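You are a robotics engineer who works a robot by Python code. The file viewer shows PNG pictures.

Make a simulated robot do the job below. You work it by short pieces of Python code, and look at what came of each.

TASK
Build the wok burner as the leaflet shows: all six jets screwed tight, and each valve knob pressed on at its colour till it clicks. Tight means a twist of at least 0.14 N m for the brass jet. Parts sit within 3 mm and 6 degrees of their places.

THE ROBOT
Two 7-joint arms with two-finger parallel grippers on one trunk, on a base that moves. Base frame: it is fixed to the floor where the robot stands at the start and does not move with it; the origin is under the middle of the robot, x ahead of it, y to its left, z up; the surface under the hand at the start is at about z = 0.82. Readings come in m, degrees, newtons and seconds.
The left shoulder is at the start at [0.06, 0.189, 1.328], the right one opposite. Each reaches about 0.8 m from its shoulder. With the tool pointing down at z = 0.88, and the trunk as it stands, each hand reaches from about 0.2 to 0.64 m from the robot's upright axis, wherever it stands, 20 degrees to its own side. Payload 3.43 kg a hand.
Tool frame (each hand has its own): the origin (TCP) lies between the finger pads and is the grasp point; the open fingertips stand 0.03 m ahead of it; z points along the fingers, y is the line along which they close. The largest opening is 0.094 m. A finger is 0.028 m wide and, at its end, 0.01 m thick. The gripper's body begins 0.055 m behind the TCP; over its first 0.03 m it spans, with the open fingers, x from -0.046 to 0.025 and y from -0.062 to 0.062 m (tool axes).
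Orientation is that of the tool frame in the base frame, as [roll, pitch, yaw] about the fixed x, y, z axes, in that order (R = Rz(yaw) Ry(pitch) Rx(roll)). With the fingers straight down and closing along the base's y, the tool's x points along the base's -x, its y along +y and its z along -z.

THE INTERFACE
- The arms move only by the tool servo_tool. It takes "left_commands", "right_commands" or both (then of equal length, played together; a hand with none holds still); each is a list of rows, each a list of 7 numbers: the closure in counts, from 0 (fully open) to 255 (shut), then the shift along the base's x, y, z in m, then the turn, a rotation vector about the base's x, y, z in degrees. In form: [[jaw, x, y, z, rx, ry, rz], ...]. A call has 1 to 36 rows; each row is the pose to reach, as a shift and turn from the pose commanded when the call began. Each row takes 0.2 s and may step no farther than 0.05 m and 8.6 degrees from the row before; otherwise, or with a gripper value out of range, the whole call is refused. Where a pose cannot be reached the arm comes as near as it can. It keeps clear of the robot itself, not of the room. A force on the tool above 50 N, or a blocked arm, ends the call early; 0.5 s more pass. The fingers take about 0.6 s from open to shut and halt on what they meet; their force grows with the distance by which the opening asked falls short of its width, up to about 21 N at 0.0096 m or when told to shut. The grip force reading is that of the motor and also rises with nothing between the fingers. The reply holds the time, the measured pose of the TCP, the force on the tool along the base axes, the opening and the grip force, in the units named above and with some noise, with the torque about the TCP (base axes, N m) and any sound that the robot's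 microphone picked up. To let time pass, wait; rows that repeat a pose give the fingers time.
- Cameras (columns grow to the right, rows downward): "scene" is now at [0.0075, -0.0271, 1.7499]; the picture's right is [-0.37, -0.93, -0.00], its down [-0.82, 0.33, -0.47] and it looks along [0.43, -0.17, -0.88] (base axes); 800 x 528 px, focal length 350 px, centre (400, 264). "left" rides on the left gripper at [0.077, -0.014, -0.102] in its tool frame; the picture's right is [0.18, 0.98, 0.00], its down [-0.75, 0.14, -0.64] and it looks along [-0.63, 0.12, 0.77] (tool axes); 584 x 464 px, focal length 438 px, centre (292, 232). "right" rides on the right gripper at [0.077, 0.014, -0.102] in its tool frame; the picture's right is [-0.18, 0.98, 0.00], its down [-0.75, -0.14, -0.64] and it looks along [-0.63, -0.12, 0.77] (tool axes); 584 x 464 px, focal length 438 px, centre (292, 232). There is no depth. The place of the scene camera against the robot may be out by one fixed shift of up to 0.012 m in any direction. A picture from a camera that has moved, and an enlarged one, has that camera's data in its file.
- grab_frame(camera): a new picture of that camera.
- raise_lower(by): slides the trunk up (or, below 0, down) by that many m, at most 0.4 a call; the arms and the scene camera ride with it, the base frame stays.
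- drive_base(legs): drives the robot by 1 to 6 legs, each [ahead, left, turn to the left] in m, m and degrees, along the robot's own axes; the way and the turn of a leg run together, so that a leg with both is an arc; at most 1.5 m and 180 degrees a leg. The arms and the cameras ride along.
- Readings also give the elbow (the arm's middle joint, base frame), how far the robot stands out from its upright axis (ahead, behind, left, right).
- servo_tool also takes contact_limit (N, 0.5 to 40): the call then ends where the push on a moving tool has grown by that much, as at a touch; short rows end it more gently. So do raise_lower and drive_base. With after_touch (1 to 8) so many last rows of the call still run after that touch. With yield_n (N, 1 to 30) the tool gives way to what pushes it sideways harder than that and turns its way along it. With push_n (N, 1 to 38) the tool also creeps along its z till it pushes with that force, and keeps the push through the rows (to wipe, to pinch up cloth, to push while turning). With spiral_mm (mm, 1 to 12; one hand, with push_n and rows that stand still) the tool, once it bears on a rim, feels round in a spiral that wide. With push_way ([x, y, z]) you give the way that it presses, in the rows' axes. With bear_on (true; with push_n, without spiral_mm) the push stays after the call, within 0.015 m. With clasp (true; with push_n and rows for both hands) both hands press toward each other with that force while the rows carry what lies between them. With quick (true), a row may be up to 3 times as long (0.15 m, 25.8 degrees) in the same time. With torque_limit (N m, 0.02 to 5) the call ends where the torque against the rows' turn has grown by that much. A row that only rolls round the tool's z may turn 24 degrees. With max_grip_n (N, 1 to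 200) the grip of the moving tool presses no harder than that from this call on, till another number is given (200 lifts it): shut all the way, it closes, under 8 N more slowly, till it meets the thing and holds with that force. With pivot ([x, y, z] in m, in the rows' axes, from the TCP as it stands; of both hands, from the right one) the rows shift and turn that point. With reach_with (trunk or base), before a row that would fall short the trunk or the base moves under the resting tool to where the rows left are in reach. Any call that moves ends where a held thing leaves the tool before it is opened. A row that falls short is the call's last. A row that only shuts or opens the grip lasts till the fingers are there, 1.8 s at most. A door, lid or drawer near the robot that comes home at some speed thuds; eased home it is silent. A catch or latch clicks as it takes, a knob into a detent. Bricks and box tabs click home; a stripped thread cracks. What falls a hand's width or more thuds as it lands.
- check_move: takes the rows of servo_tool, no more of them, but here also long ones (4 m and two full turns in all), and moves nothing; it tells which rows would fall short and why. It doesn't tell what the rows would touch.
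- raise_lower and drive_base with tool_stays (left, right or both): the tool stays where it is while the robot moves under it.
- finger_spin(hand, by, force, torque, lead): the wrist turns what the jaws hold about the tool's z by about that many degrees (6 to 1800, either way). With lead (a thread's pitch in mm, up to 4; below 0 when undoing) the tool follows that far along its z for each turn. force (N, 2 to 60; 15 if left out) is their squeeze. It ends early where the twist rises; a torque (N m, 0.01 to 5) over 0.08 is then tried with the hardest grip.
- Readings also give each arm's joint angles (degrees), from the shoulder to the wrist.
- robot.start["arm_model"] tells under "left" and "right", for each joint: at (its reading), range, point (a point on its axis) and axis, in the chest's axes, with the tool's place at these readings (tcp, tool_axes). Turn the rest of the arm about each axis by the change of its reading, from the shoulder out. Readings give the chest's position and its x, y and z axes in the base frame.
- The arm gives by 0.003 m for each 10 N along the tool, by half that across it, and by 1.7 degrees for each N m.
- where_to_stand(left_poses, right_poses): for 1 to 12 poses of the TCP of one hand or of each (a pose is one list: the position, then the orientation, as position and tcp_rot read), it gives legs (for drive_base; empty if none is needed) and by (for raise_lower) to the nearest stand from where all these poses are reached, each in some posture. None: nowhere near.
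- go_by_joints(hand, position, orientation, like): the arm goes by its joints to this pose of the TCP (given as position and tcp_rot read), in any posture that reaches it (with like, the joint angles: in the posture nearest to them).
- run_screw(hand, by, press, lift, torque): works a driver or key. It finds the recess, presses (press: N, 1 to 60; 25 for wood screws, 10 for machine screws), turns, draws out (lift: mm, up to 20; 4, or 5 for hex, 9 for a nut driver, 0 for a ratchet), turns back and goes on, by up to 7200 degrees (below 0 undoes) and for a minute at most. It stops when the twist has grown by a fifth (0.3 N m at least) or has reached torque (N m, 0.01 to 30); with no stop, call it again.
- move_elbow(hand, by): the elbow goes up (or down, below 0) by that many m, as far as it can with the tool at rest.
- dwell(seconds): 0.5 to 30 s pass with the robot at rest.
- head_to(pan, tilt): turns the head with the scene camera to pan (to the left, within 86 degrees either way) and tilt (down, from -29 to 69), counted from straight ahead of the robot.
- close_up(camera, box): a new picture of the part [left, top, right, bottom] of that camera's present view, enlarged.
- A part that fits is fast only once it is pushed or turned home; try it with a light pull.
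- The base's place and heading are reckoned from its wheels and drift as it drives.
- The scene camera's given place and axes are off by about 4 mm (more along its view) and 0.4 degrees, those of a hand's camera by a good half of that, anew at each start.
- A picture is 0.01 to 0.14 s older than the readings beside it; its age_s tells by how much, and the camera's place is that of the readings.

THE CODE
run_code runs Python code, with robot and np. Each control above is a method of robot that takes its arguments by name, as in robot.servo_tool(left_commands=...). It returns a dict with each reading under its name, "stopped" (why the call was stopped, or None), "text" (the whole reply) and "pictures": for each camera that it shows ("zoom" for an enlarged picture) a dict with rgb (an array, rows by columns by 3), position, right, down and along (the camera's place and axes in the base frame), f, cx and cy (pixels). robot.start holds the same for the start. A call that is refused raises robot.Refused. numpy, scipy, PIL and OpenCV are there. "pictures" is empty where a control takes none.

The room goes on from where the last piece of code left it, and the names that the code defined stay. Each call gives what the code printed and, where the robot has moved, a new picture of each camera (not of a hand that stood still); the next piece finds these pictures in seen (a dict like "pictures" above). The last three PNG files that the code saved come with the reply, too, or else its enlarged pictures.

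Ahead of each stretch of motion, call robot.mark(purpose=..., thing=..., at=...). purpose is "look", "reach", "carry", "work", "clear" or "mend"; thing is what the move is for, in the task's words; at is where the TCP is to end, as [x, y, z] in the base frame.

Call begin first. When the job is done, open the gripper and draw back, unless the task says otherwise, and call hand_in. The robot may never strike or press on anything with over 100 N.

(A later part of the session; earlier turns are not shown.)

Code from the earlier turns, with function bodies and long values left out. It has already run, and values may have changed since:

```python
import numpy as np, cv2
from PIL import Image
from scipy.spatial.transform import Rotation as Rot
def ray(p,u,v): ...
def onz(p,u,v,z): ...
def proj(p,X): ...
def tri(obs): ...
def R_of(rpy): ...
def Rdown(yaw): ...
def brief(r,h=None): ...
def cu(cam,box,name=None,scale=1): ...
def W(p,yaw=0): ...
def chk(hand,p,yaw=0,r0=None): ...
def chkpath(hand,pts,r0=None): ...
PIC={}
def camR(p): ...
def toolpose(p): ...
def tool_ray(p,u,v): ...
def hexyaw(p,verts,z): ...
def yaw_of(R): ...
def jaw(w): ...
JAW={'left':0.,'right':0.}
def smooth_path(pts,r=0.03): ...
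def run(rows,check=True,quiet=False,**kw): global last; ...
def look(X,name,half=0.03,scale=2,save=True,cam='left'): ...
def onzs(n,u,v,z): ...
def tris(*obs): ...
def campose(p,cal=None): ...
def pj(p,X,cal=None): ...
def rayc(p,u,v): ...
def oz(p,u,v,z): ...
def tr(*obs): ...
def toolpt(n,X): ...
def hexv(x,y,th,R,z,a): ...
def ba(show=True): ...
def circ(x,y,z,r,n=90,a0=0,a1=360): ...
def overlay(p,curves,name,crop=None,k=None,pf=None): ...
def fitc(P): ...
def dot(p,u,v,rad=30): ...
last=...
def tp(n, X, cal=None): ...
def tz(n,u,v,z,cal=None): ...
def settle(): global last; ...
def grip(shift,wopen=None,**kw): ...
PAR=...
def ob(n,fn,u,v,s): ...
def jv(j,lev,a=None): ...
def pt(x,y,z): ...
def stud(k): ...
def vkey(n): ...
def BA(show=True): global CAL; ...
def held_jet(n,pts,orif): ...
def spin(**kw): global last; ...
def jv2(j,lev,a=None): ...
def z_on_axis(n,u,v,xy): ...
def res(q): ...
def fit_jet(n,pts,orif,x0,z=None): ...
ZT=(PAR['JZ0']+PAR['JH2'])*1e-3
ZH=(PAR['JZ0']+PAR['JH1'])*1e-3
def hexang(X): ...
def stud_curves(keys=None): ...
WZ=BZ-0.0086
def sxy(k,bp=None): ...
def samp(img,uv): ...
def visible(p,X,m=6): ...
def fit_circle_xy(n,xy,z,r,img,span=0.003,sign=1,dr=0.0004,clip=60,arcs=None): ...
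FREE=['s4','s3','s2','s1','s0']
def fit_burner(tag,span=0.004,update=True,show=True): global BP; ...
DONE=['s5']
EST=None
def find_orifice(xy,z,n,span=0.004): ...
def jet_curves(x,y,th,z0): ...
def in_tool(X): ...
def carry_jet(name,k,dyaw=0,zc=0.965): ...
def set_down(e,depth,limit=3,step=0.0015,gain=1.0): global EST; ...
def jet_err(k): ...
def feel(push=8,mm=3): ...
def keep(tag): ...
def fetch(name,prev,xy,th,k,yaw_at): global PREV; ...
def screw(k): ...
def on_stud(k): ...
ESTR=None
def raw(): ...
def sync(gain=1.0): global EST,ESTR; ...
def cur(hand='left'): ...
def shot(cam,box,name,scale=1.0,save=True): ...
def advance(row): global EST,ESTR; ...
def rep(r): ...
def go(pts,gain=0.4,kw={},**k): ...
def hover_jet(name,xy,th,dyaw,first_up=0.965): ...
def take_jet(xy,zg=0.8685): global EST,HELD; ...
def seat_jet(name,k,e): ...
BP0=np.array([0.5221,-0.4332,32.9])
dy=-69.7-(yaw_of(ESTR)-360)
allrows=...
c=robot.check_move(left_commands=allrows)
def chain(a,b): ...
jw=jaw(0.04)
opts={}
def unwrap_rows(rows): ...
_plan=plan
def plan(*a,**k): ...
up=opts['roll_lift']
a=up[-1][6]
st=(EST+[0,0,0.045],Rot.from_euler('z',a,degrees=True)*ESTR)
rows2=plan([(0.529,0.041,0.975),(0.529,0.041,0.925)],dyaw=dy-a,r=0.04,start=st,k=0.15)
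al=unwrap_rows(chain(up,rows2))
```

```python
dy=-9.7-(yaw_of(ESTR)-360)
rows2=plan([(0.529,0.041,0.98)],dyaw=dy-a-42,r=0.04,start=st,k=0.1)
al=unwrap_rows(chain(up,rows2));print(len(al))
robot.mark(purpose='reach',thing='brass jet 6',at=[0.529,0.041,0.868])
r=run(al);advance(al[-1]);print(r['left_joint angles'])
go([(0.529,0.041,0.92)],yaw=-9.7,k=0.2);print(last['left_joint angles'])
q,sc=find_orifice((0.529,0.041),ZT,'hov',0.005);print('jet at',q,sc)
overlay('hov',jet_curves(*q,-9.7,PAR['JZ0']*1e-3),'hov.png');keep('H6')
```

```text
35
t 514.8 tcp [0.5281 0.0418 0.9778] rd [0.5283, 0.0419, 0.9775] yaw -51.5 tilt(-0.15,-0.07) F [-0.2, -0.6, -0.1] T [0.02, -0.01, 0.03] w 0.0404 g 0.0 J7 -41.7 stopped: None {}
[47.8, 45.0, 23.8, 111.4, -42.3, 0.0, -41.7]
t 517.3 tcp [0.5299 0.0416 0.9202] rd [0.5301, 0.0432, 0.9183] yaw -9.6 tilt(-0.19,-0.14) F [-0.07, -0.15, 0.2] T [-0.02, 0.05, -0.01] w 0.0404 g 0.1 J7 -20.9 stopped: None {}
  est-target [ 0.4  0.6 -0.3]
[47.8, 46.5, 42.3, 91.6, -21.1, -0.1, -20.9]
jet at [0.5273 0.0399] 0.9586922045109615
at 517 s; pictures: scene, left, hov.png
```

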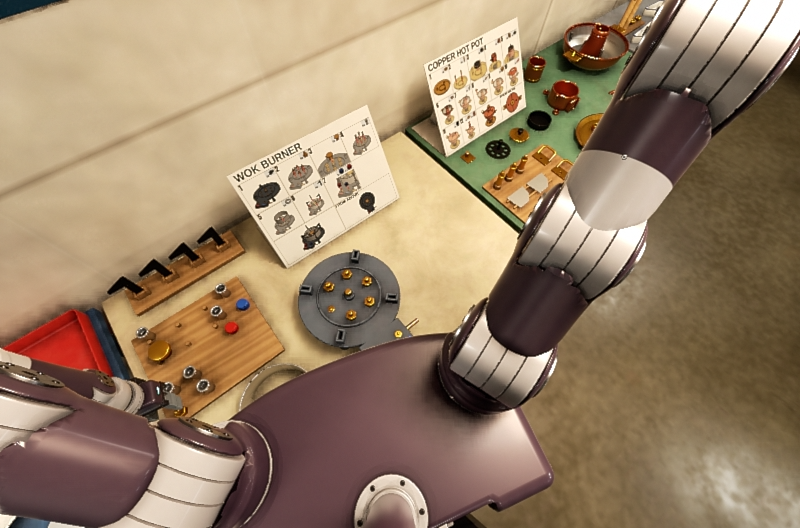

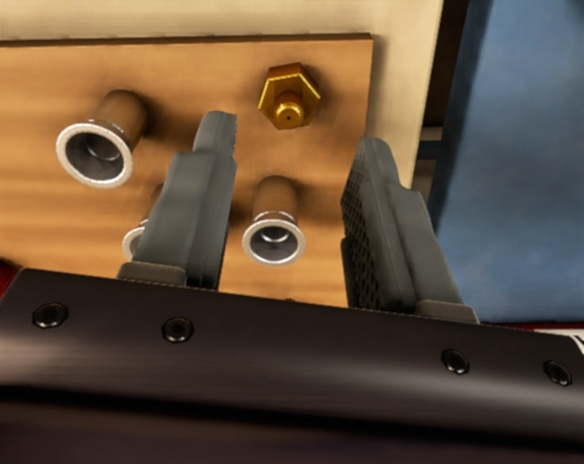

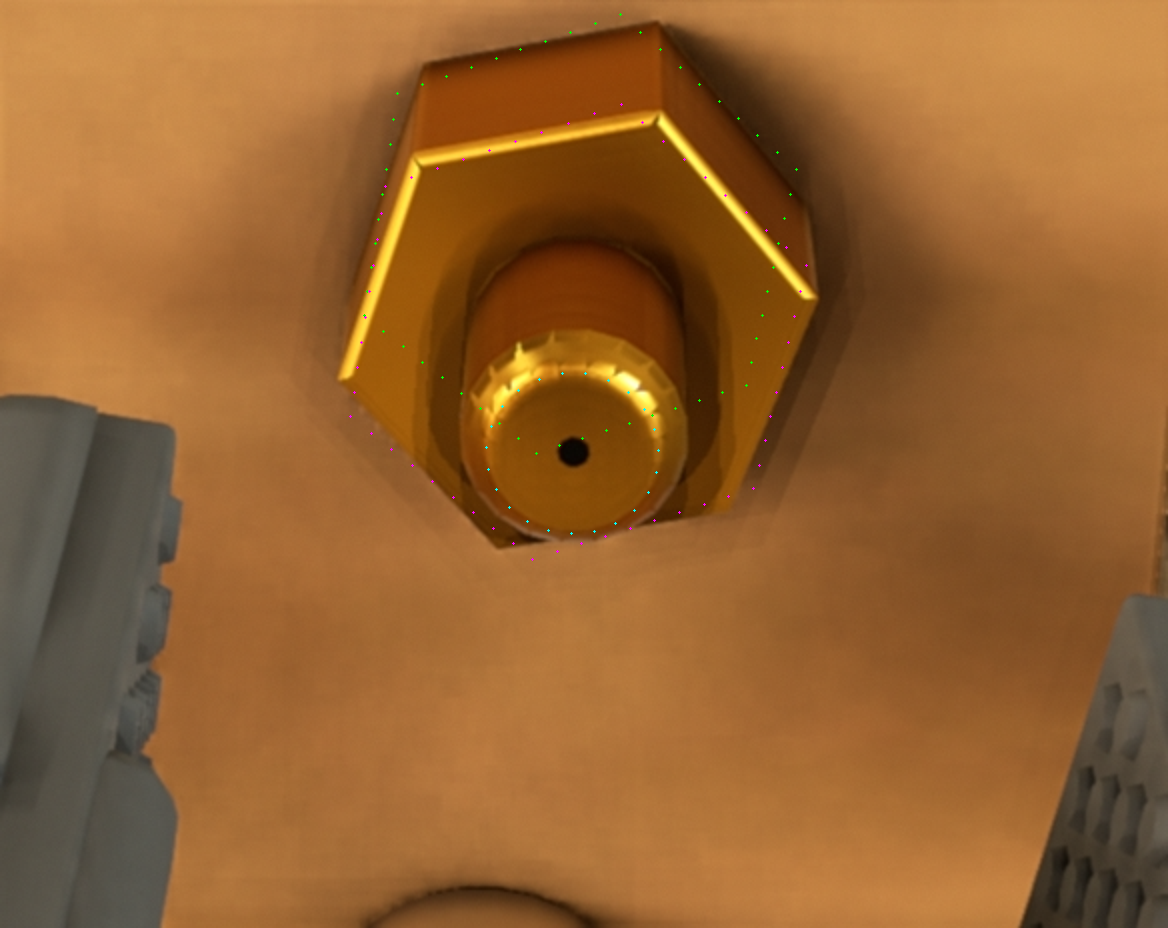

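```python
shot('scene',[125,265,300,430],'sD_board',2,save=False)
def take_jet(xy,zg=0.868,yaw=None):
    global EST,HELD
    go([(*xy,zg)],v=0.018,yaw=yaw,rot_span=(0,0.6))
    q,sc=find_orifice(xy,ZT,'low',0.003);t,R=cur();o=in_tool([*q,ZH-0.004]);print('jet',q,sc,'in tool',o*1e3)
    assert sc>0.7
    d=np.zeros(3)
    if abs(o[0])>0.0006: d=R.apply([o[0],0,0]);d[2]=0
    r=grip(d);EST=EST+d;settle();t,R=sync(0.3)
    assert 0.024<last['left_grip_width']<0.028
    q,sc=find_orifice(q,ZT,'held',0.003);HELD=in_tool([*q,PAR['JZ0']*1e-3]);print('held bottom in tool',HELD*1e3,sc)
take_jet(q,yaw=-19.5);keep('L6')
BP=BP0.copy()
e=carry_jet('brass jet 6','s4',dyaw=55);keep('B6');print(last['left_joint angles'])
```

```text
t 519.0 tcp [0.5263 0.0413 0.8684] rd [0.5268, 0.0415, 0.8677] yaw -19.3 tilt(0.20,-0.16) F [-0.27, -0.48, 0.07] T [0.02, -0.06, -0.01] w 0.0404 g 0.1 J7 -26.2 stopped: None {}
  est-target [-0.3  0.6  0. ]
jet [0.5278 0.0401] 0.9633425156903108 in tool [-0.8654 -0.0824 26.2194]
t 519.6 tcp [0.5268 0.0403 0.8682] rd [0.5271, 0.0404, 0.8676] yaw -19.3 tilt(0.18,-0.04) F [-0.6, 0.8, -1.4] T [0.01, 0.01, 0.01] w 0.0254 g 21.3 J7 -26.1 stopped: None {}
held bottom in tool [-0.0153 -0.0493 36.0459] 0.9566308791373948
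t 524.8 tcp [ 0.5191 -0.3762  0.9298] rd [0.5192, -0.3764, 0.9319] yaw 35.5 tilt(-0.06,0.06) F [0.15, 0.14, -0.56] T [0.01, -0.02, 0.0] w 0.0254 g 21.1 J7 80.8 stopped: None {}
  est-target [ 0.  -0.3 -0.3]
s4 [0.27 0.12] 0.37
s5 jet [1.   0.57] 0.97
burner shift [ 0.98  0.56 -0.  ] res [-0.01 -0.01]
jet bottom minus stud top (mm) [-0.9988 -0.8861  3.6847]
[-30.2, 43.4, 47.0, 78.3, 0.3, 11.3, 80.8]
at 525 s; pictures: scene, left, b.png
```

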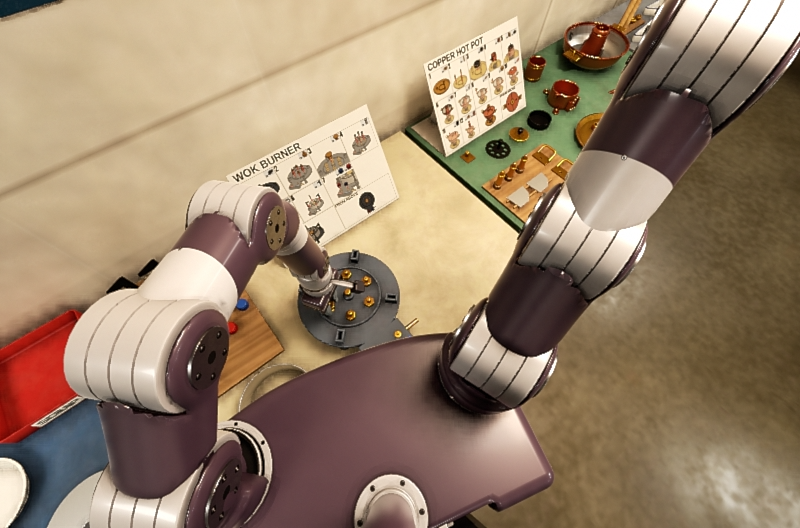

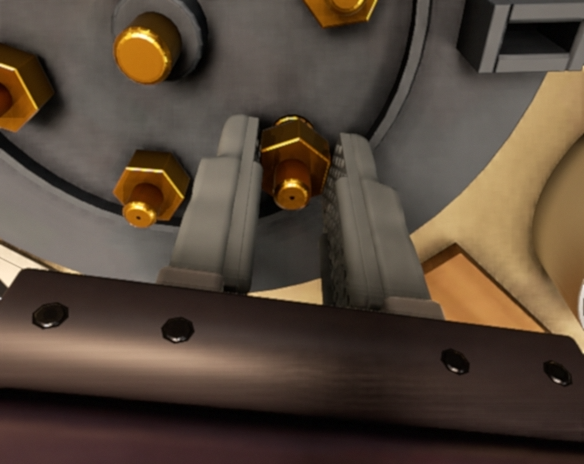

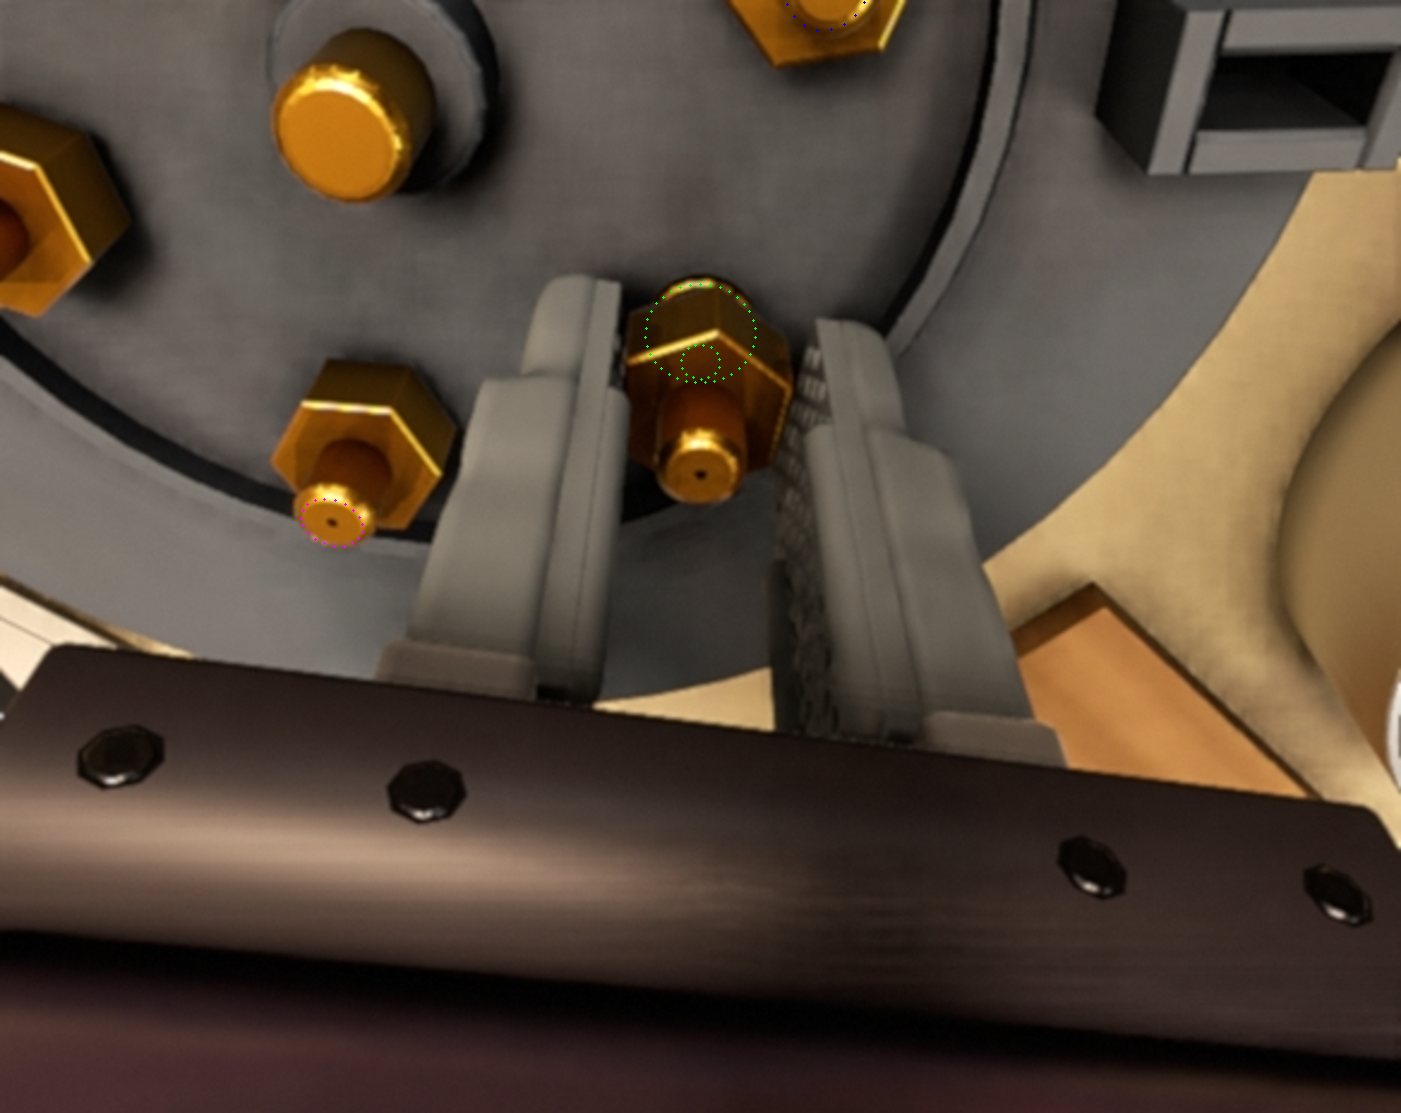

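```python
def screw(k):
    r=spin(by=1600,lead=0.8,force=15,torque=0.18)
    settle();sync()
    if k in FREE: FREE.remove(k)
    fit_burner('b',show=False)
    z=WZ+PAR['JH2']*1e-3;q,sc=find_orifice(sxy(k),z,'seat');uv=pj('seat',[*q,z])
    print('jet bottom above washer (mm)',1e3*(z_on_axis('seat',*uv,sxy(k))-z),'offset',(q-sxy(k))*1e3,sc)
    if k not in DONE: DONE.append(k)
    shot('left',[0,0,584,330],'all',2,save=False)
    overlay('all',[circ(*sxy(j),z,0.0045,20) for j in DONE],'b.png',k=2.2)
    return r
e=np.array([-0.0006,-0.00065,0.0037])
seat_jet('brass jet 6','s4',e);print(BP,last['left_joint angles']);keep('B6e')
```

```text
stopped in row 2 (left hand): it sank and bears again, or is held from two sides; the commanded pose is now the measured one [-0.0002, -0.0003, -0.0004]
t 531.8 tcp [ 0.5187 -0.3758  0.9225] rd [0.5192, -0.3754, 0.9219] yaw 35.7 tilt(0.17,0.59) F [1.5, 1.82, -0.45] T [0.06, -0.08, -0.01] w 0.0254 g 21.1 J7 83.7 stopped: None {}
s4 [ 0.76 -3.04] 0.18
s5 jet [-1.13 -0.72] 0.98
burner shift [-1.12 -0.7  -0.  ] res [0.02 0.01]
jet bottom minus stud top (mm) [ 0.0296  0.3915 -5.4133]
orifice off axis [0.2446 0.5053] 0.94410708505659
t 607.9 tcp [ 0.5208 -0.3757  0.92  ] rd [0.5206, -0.3748, 0.9197] yaw -59.8 tilt(-0.34,0.39) F [-0.1, -0.42, -0.04] T [0.01, 0.02, 0.02] w 0.0406 g 0.1 J7 -14.0 stopped: None {'fingers rolled': 1229.0, 'strokes': 9}
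s3 jet [0.56 0.34] 1.0
burner shift [ 0.53  0.29 -0.04] res [-0.01 -0.  ]
jet bottom above washer (mm) 0.049309652587981034 offset [0.2045 0.1294] 0.9906717673836832
[ 0.5225 -0.4331 32.8505] [-30.0, 50.9, 36.5, 84.3, -0.5, 8.7, -14.0]
at 608 s; pictures: scene, left, b.png
```

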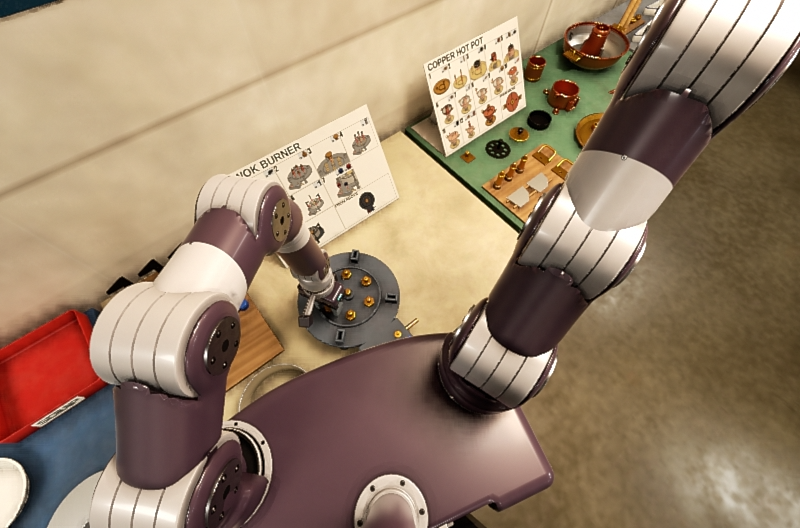

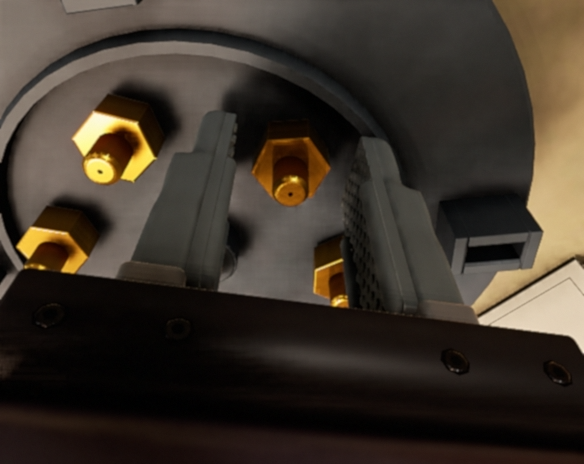

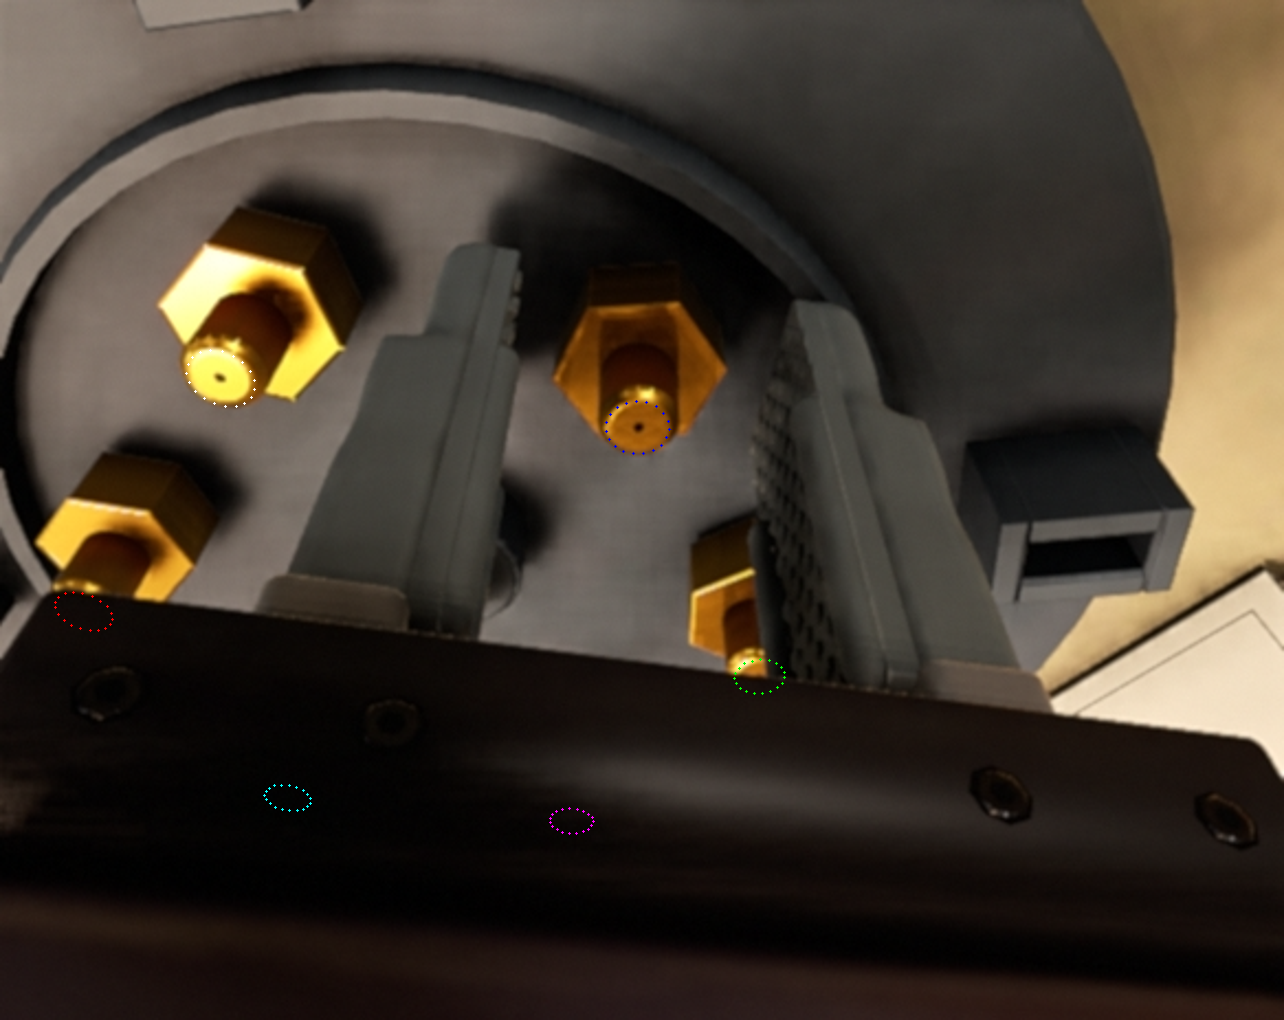

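```python
shot('left',[200,90,390,240],'tw0',2,save=False)
r=run([[255,0,0,0,0,0,0]],check=False)
T0=[robot.dwell(seconds=0.5)['left_wrist_torque'] for i in range(2)];print(T0)
rows=[[255,0,0,0,0,0,-1.5*(i+1)] for i in range(10)]
r=run(rows,check=False,torque_limit=0.18)
settle();sync();rep(last)
shot('left',[200,90,390,240],'tw1',2,save=False)
Image.fromarray(np.hstack([PIC['tw0']['rgb'],PIC['tw1']['rgb']])).resize((1752,696)).save('tw.png')
```

```text
t 608.9 tcp [ 0.5197 -0.377   0.9202] rd [0.5197, -0.3754, 0.9191] yaw -59.8 tilt(-0.33,0.53) F [-0.28, -0.45, 0.15] T [-0.06, 0.07, 0.03] w 0.0253 g 20.5 J7 -13.9 stopped: None {}
[[0.0, 0.0, 0.0], [-0.03, 0.01, 0.02]]
t 610.9 tcp [ 0.521  -0.3762  0.9196] rd [0.5198, -0.3754, 0.9191] yaw -62.0 tilt(-0.20,0.36) F [-1.4, -1.8, 0.2] T [-0.04, 0.0, -0.13] w 0.0252 g 20.8 J7 -16.9 stopped: stopped in row 3 (left hand): the torque grew by the amount asked; the commanded pose is now the measured one {}
t 611.5 tcp [ 0.5209 -0.3762  0.9196] rd [0.5198, -0.3754, 0.9191] yaw -62.0 tilt(-0.20,0.37) F [-1.75, -1.25, 0.14] T [-0.02, 0.02, -0.14] w 0.0252 g 21.2 J7 -16.8 stopped: None {}
at 611 s; pictures: scene, left, tw.png
```

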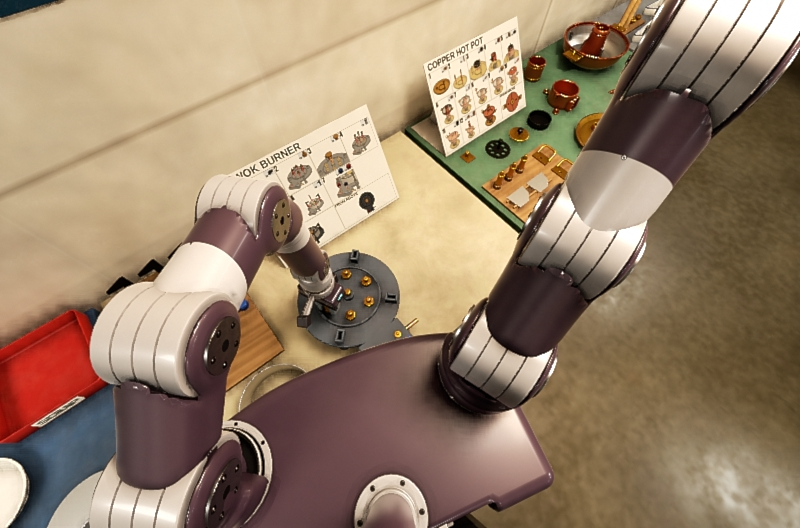

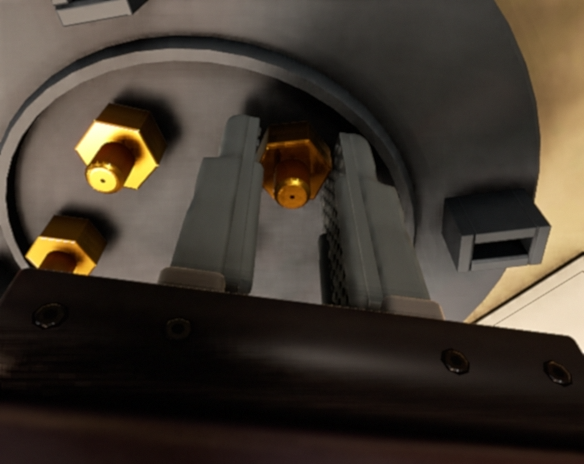

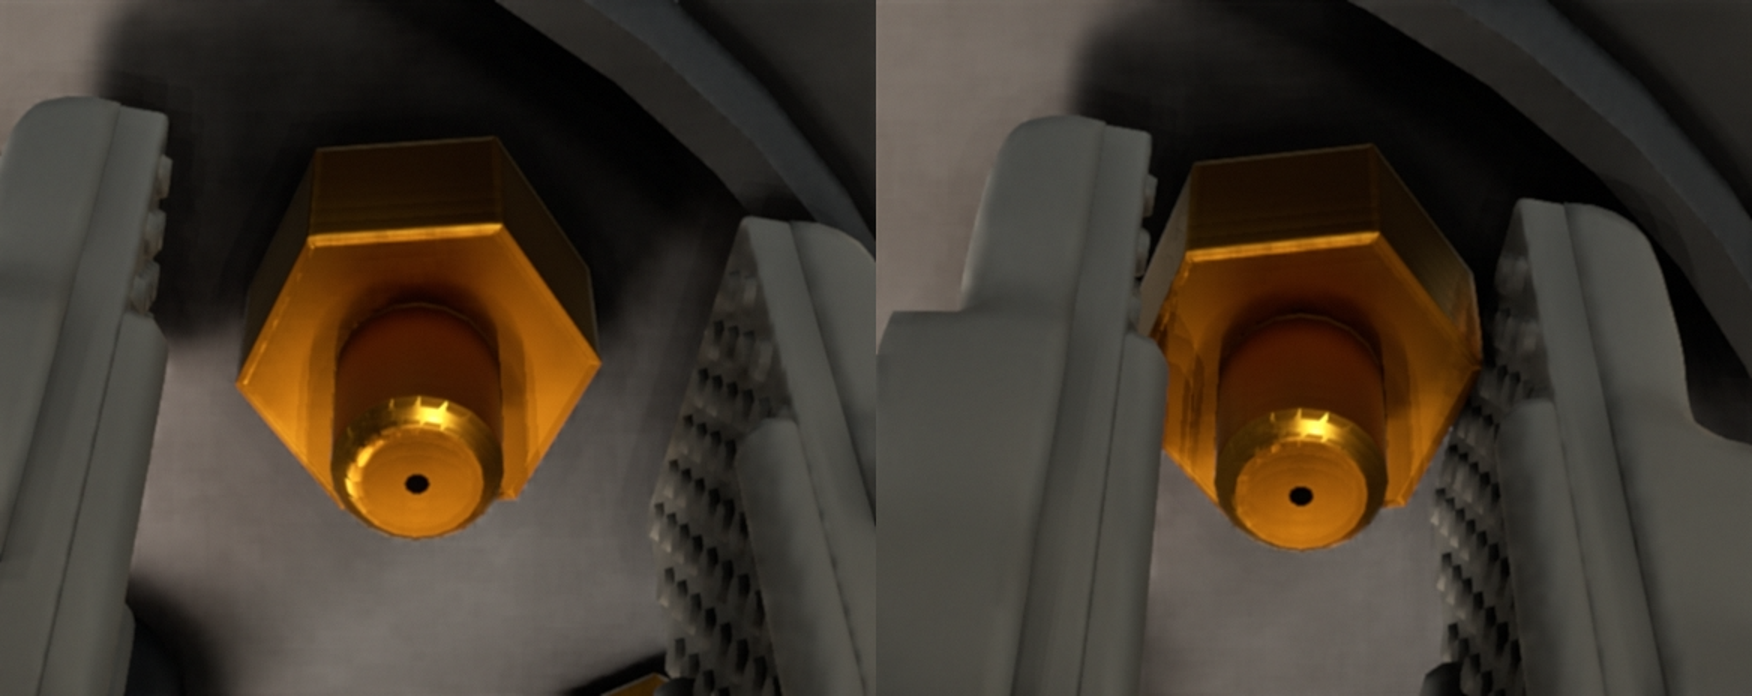

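```python
rows=[[255,0,0,0,0,0,-1.0*(i+1)] for i in range(8)]
r=run(rows,check=False)
print([robot.dwell(seconds=0.5)['left_wrist_torque'] for i in range(3)])
settle();sync();rep(last)
shot('left',[200,90,390,240],'tw2',2,save=False)
Image.fromarray(np.hstack([PIC['tw1']['rgb'],PIC['tw2']['rgb']])).resize((1752,696)).save('tw.png')
```

```text
t 613.2 tcp [ 0.5194 -0.3762  0.9193] rd [0.52, -0.3757, 0.9191] yaw -69.3 tilt(-0.33,0.25) F [-1.9, -1.8, 0.0] T [-0.04, -0.03, 0.24] w 0.0253 g 21.1 J7 -24.7 stopped: None {}
[[-0.02, -0.02, 0.21], [-0.01, 0.03, 0.23], [0.0, -0.01, 0.15]]
t 615.2 tcp [ 0.5195 -0.3771  0.9202] rd [0.52, -0.3757, 0.9191] yaw -69.7 tilt(-0.35,0.34) F [-1.97, -1.34, 0.02] T [-0.02, -0.02, 0.15] w 0.0253 g 20.8 J7 -24.9 stopped: None {}
at 615 s; pictures: scene, left, tw.png
```

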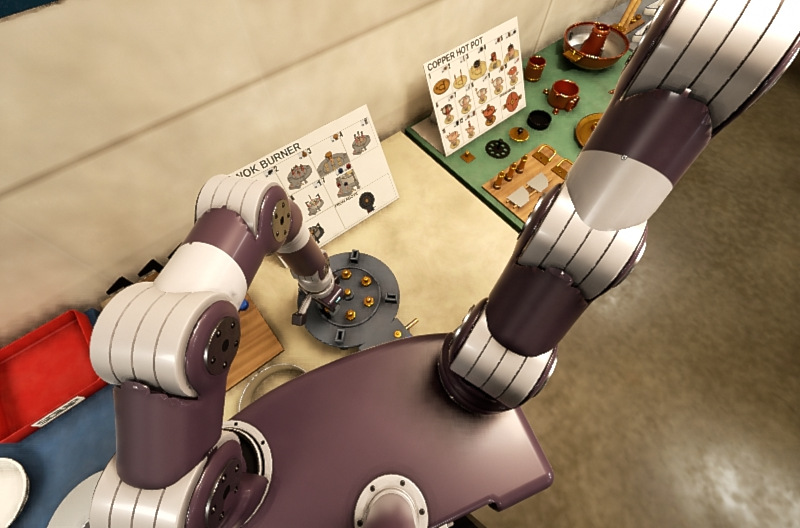

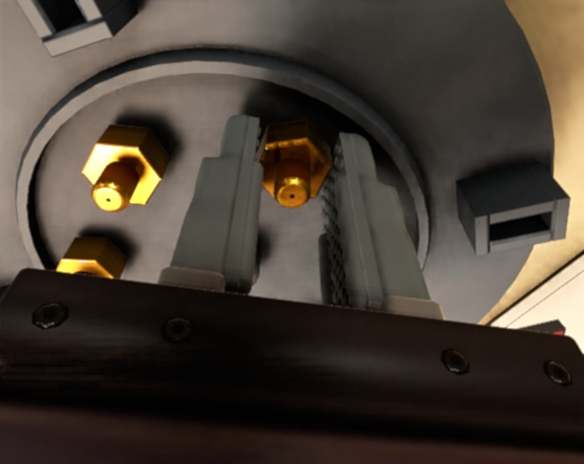

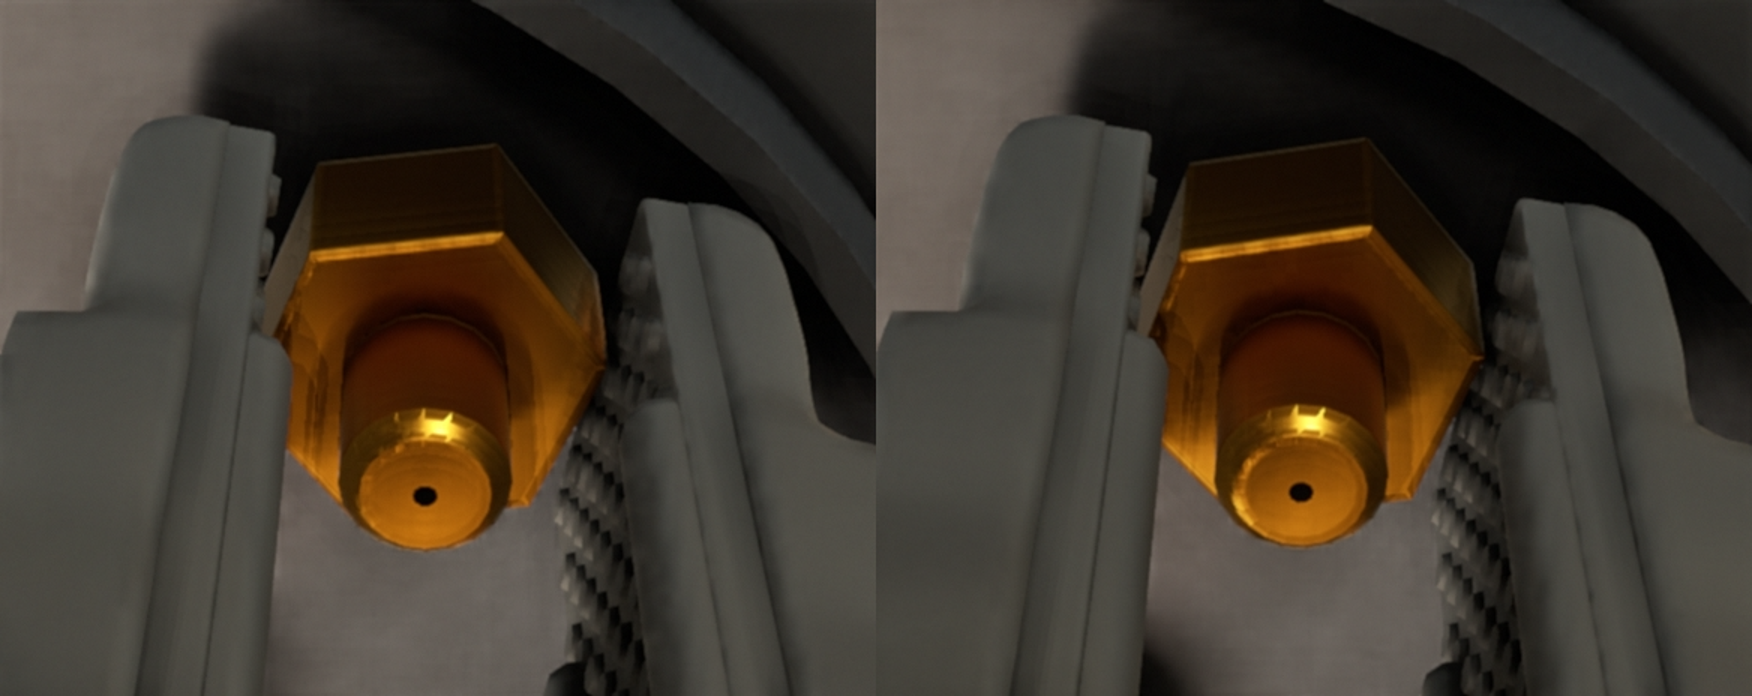

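```python
robot.mark(purpose='reach',thing='brass jet 5',at=[*sxy('s3'),0.9195])
run([[jaw(0.04),0,0,0,0,0,0]],check=False,quiet=True)
go([(*EST[:2],0.95),(*sxy('s3'),0.95),(*sxy('s3'),0.92)],r=0.012,v=0.02)
z=WZ+PAR['JH2']*1e-3;q,sc=find_orifice(sxy('s3'),z,'tw0');print((q-EST[:2])*1e3,sc,last['left_joint angles'])
overlay('tw0',[circ(*q,z,0.0045,20)],'tw0.png')
```

```text
t 618.4 tcp [ 0.4693 -0.4056  0.9191] rd [0.4695, -0.4068, 0.9202] yaw -70.1 tilt(0.01,0.00) F [-0.13, -0.08, -0.06] T [-0.02, -0.02, 0.04] w 0.0401 g 0.2 J7 -14.9 stopped: None {}
  est-target [-0.7  0.2 -0.1]
[ 0.2513 -1.2136] 0.9937416500073972 [-39.3, 49.8, 38.0, 85.8, -0.5, 6.4, -14.9]
at 618 s; pictures: scene, left, tw0.png
```

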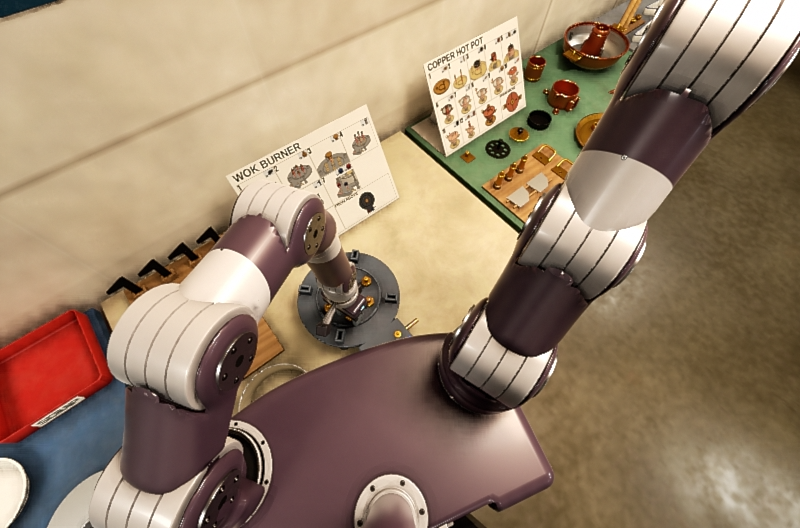

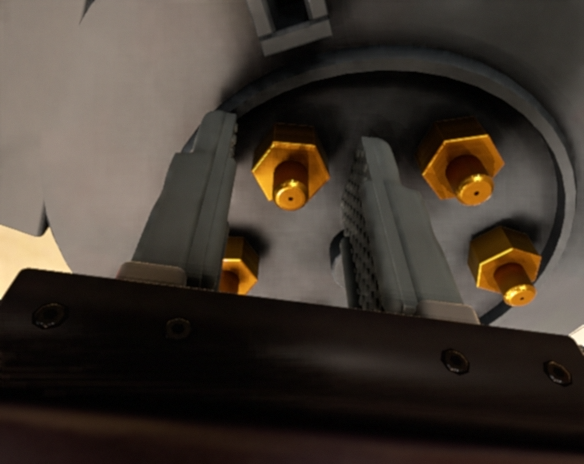

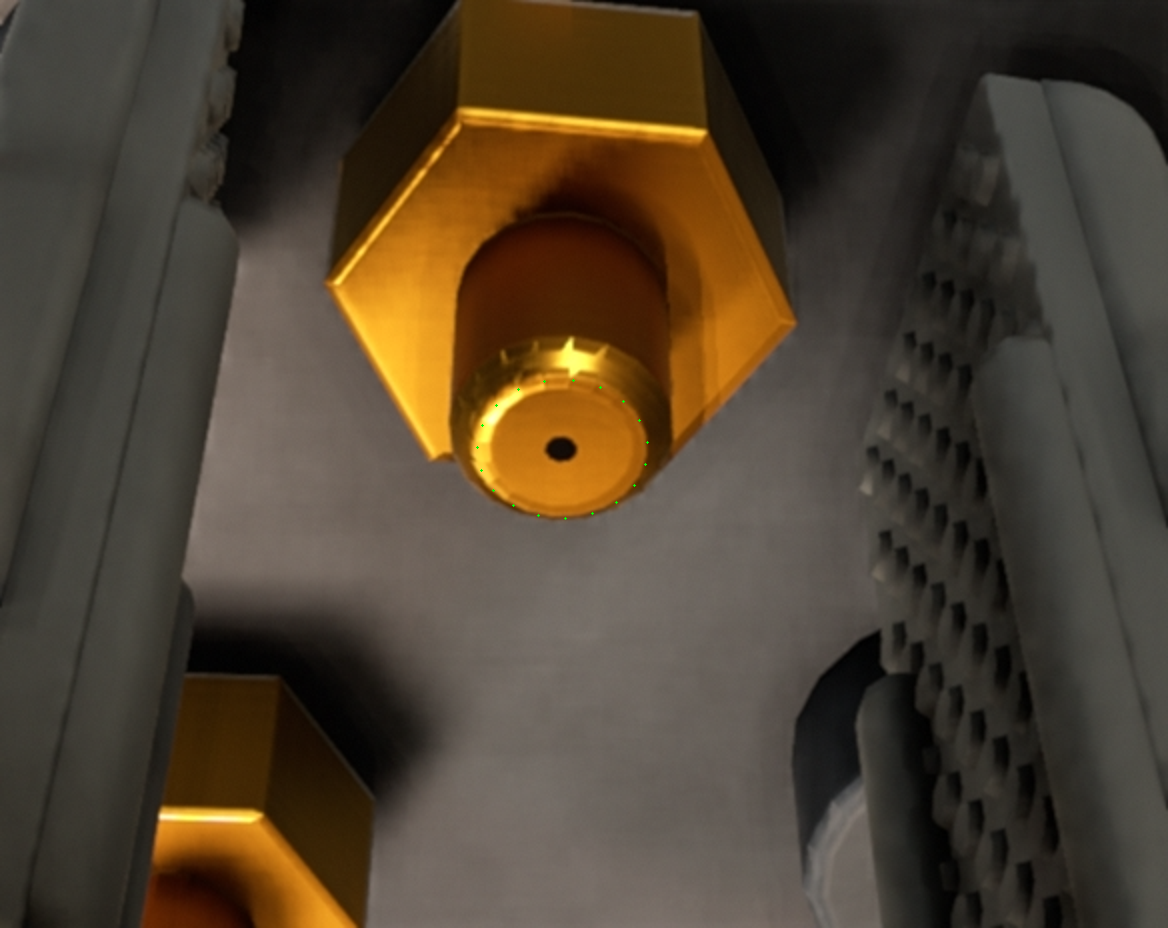

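```python
robot.mark(purpose='work',thing='brass jet 5',at=[*q,0.92])
shot('left',[200,90,390,240],'tw0',2,save=False)
d=np.r_[q-EST[:2],0]*0.8
r=grip(d);EST=EST+d
shot('left',[200,90,390,240],'tw1',2,save=False)
rows=[[255,0,0,0,0,0,-1.0*(i+1)] for i in range(7)]
r=run(rows,check=False);advance(rows[-1])
settle();sync(0.5);rep(last)
shot('left',[200,90,390,240],'tw2',2,save=False)
Image.fromarray(np.hstack([PIC[n]['rgb'] for n in ('tw0','tw1','tw2')])).save('tw.png')
```

```text
t 619.0 tcp [ 0.4701 -0.4058  0.921 ] rd [0.4696, -0.406, 0.9189] yaw -70.1 tilt(-0.02,0.17) F [0.3, 0.9, 0.2] T [-0.01, -0.04, 0.0] w 0.0256 g 21.7 J7 -14.5 stopped: None {}
t 620.8 tcp [ 0.4711 -0.4074  0.9193] rd [0.4698, -0.4064, 0.9196] yaw -77.0 tilt(0.02,0.06) F [-1.2, 0.8, 0.4] T [0.02, -0.01, 0.07] w 0.0256 g 20.8 J7 -22.0 stopped: None {}
t 621.3 tcp [ 0.4711 -0.4073  0.9193] rd [0.4698, -0.4064, 0.9196] yaw -77.0 tilt(0.04,0.08) F [0.56, 0.5, -0.11] T [0.04, 0.0, 0.04] w 0.0256 g 21.1 J7 -21.7 stopped: None {}
at 621 s; pictures: scene, left, tw.png
```

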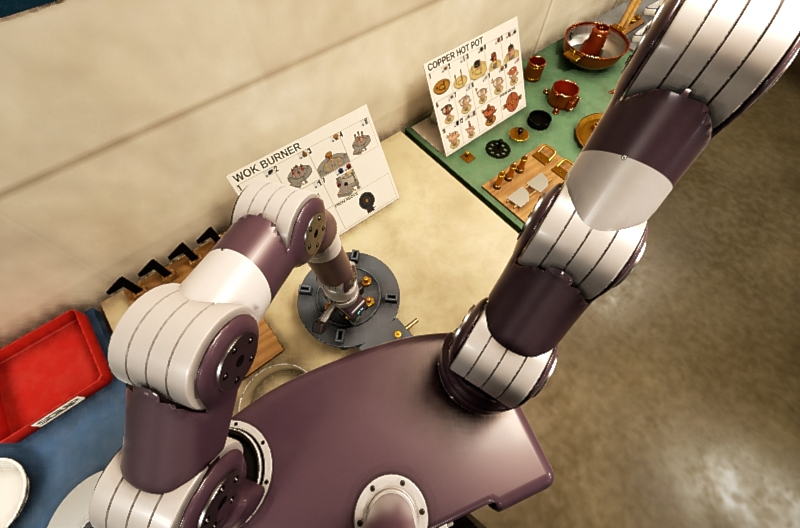

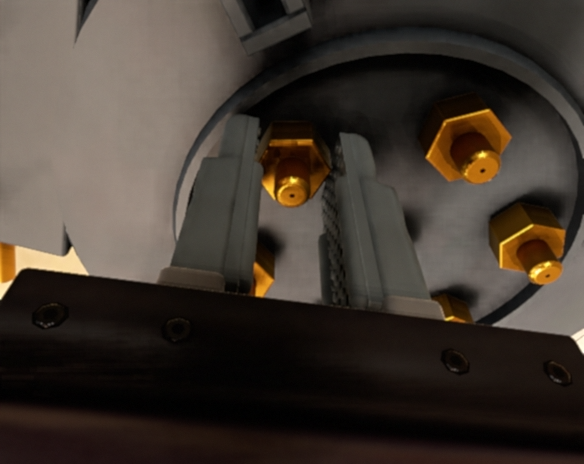

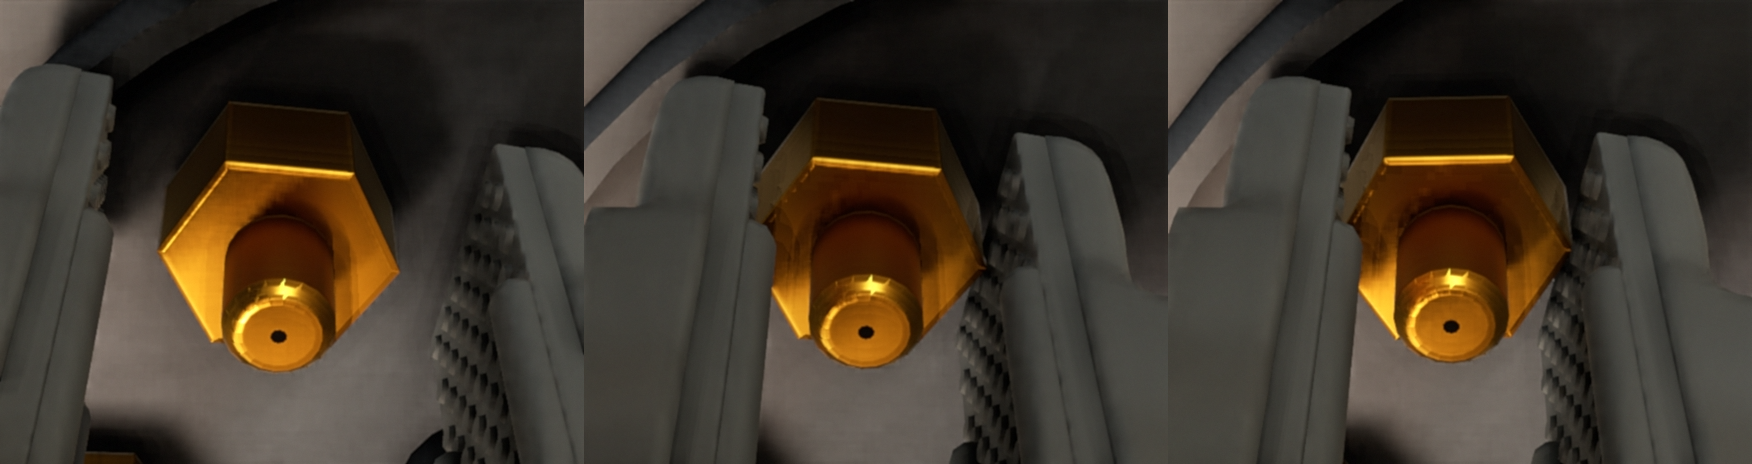

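```python
rows=[[255,0,0,0,0,0,-1.0*(i+1)] for i in range(11)]
r=run(rows,check=False);advance(rows[-1])
settle();sync(0.5);rep(last)
shot('left',[200,90,390,240],'tw3',2,save=False)
Image.fromarray(np.hstack([PIC[n]['rgb'] for n in ('tw1','tw2','tw3')])).save('tw.png')
```

```text
t 623.9 tcp [ 0.4718 -0.4081  0.9205] rd [0.4697, -0.4063, 0.9198] yaw -87.6 tilt(0.07,-0.21) F [-0.1, -0.2, 0.1] T [-0.02, 0.11, 0.2] w 0.0256 g 21.1 J7 -33.0 stopped: None {}
t 624.4 tcp [ 0.4717 -0.4081  0.9205] rd [0.4697, -0.4063, 0.9198] yaw -87.7 tilt(0.06,-0.22) F [-0.64, -0.92, -0.23] T [-0.04, 0.11, 0.16] w 0.0256 g 21.0 J7 -33.2 stopped: None {}
at 624 s; pictures: scene, left, tw.png
```

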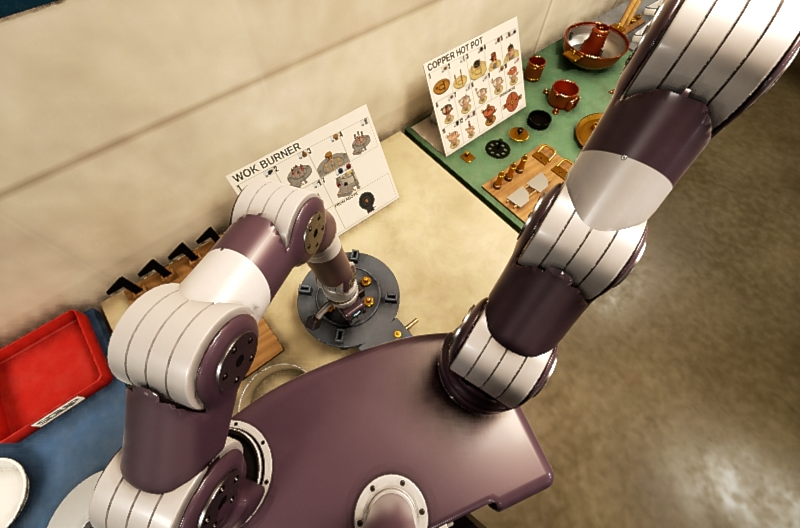

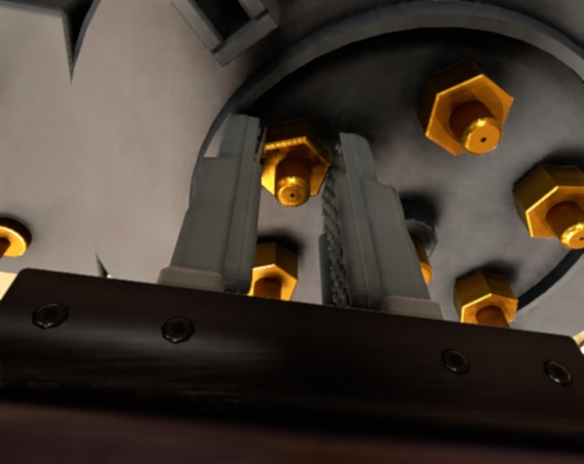

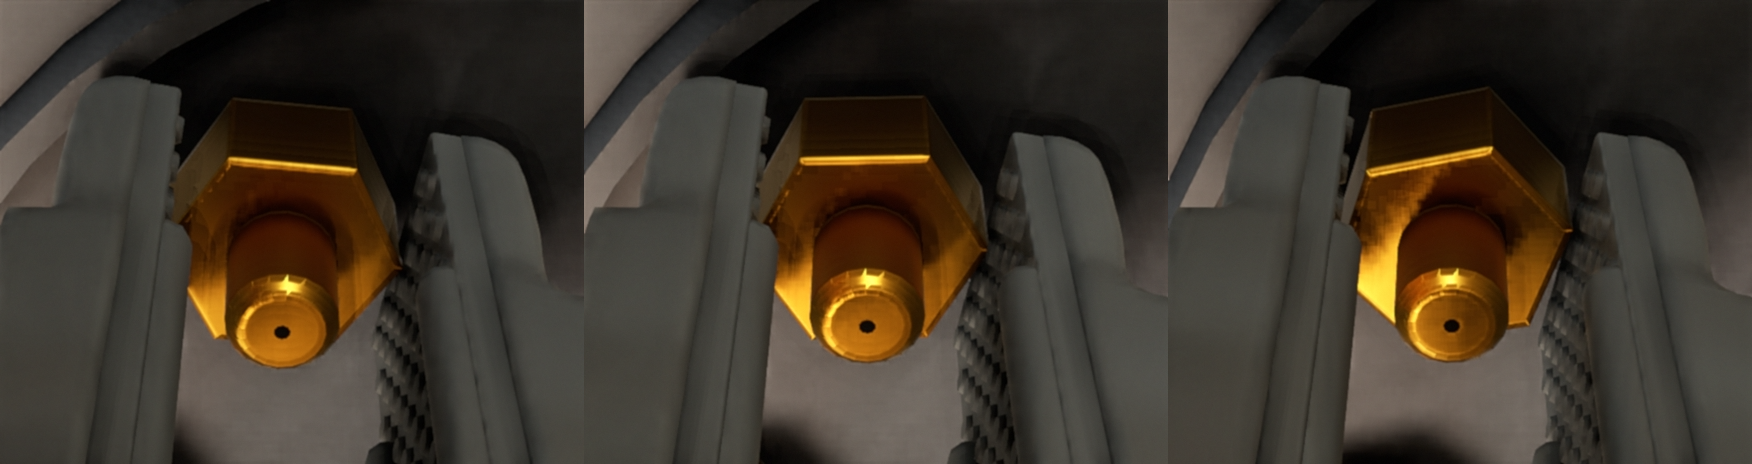

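```python
def mosaic(names,out,cols=2,k=1.5):
    ims=[Image.fromarray(PIC[n]['rgb']).resize((int(584*k),int(464*k)),Image.BICUBIC) for n in names]
    W_,H_=ims[0].size;M=Image.new('RGB',(W_*cols,H_*((len(ims)+cols-1)//cols)))
    for i,im in enumerate(ims): M.paste(im,(W_*(i%cols),H_*(i//cols)))
    M.save(out)
mosaic(['H3','L3','H4','L4'],'m1.png');mosaic(['H5','L5','H6','L6'],'m2.png')
Image.fromarray(PIC['sD_board']['rgb']).resize((1600,1056),Image.BICUBIC).save('m3.png')
```

```text
at 624 s; pictures: m1.png, m2.png, m3.png
```

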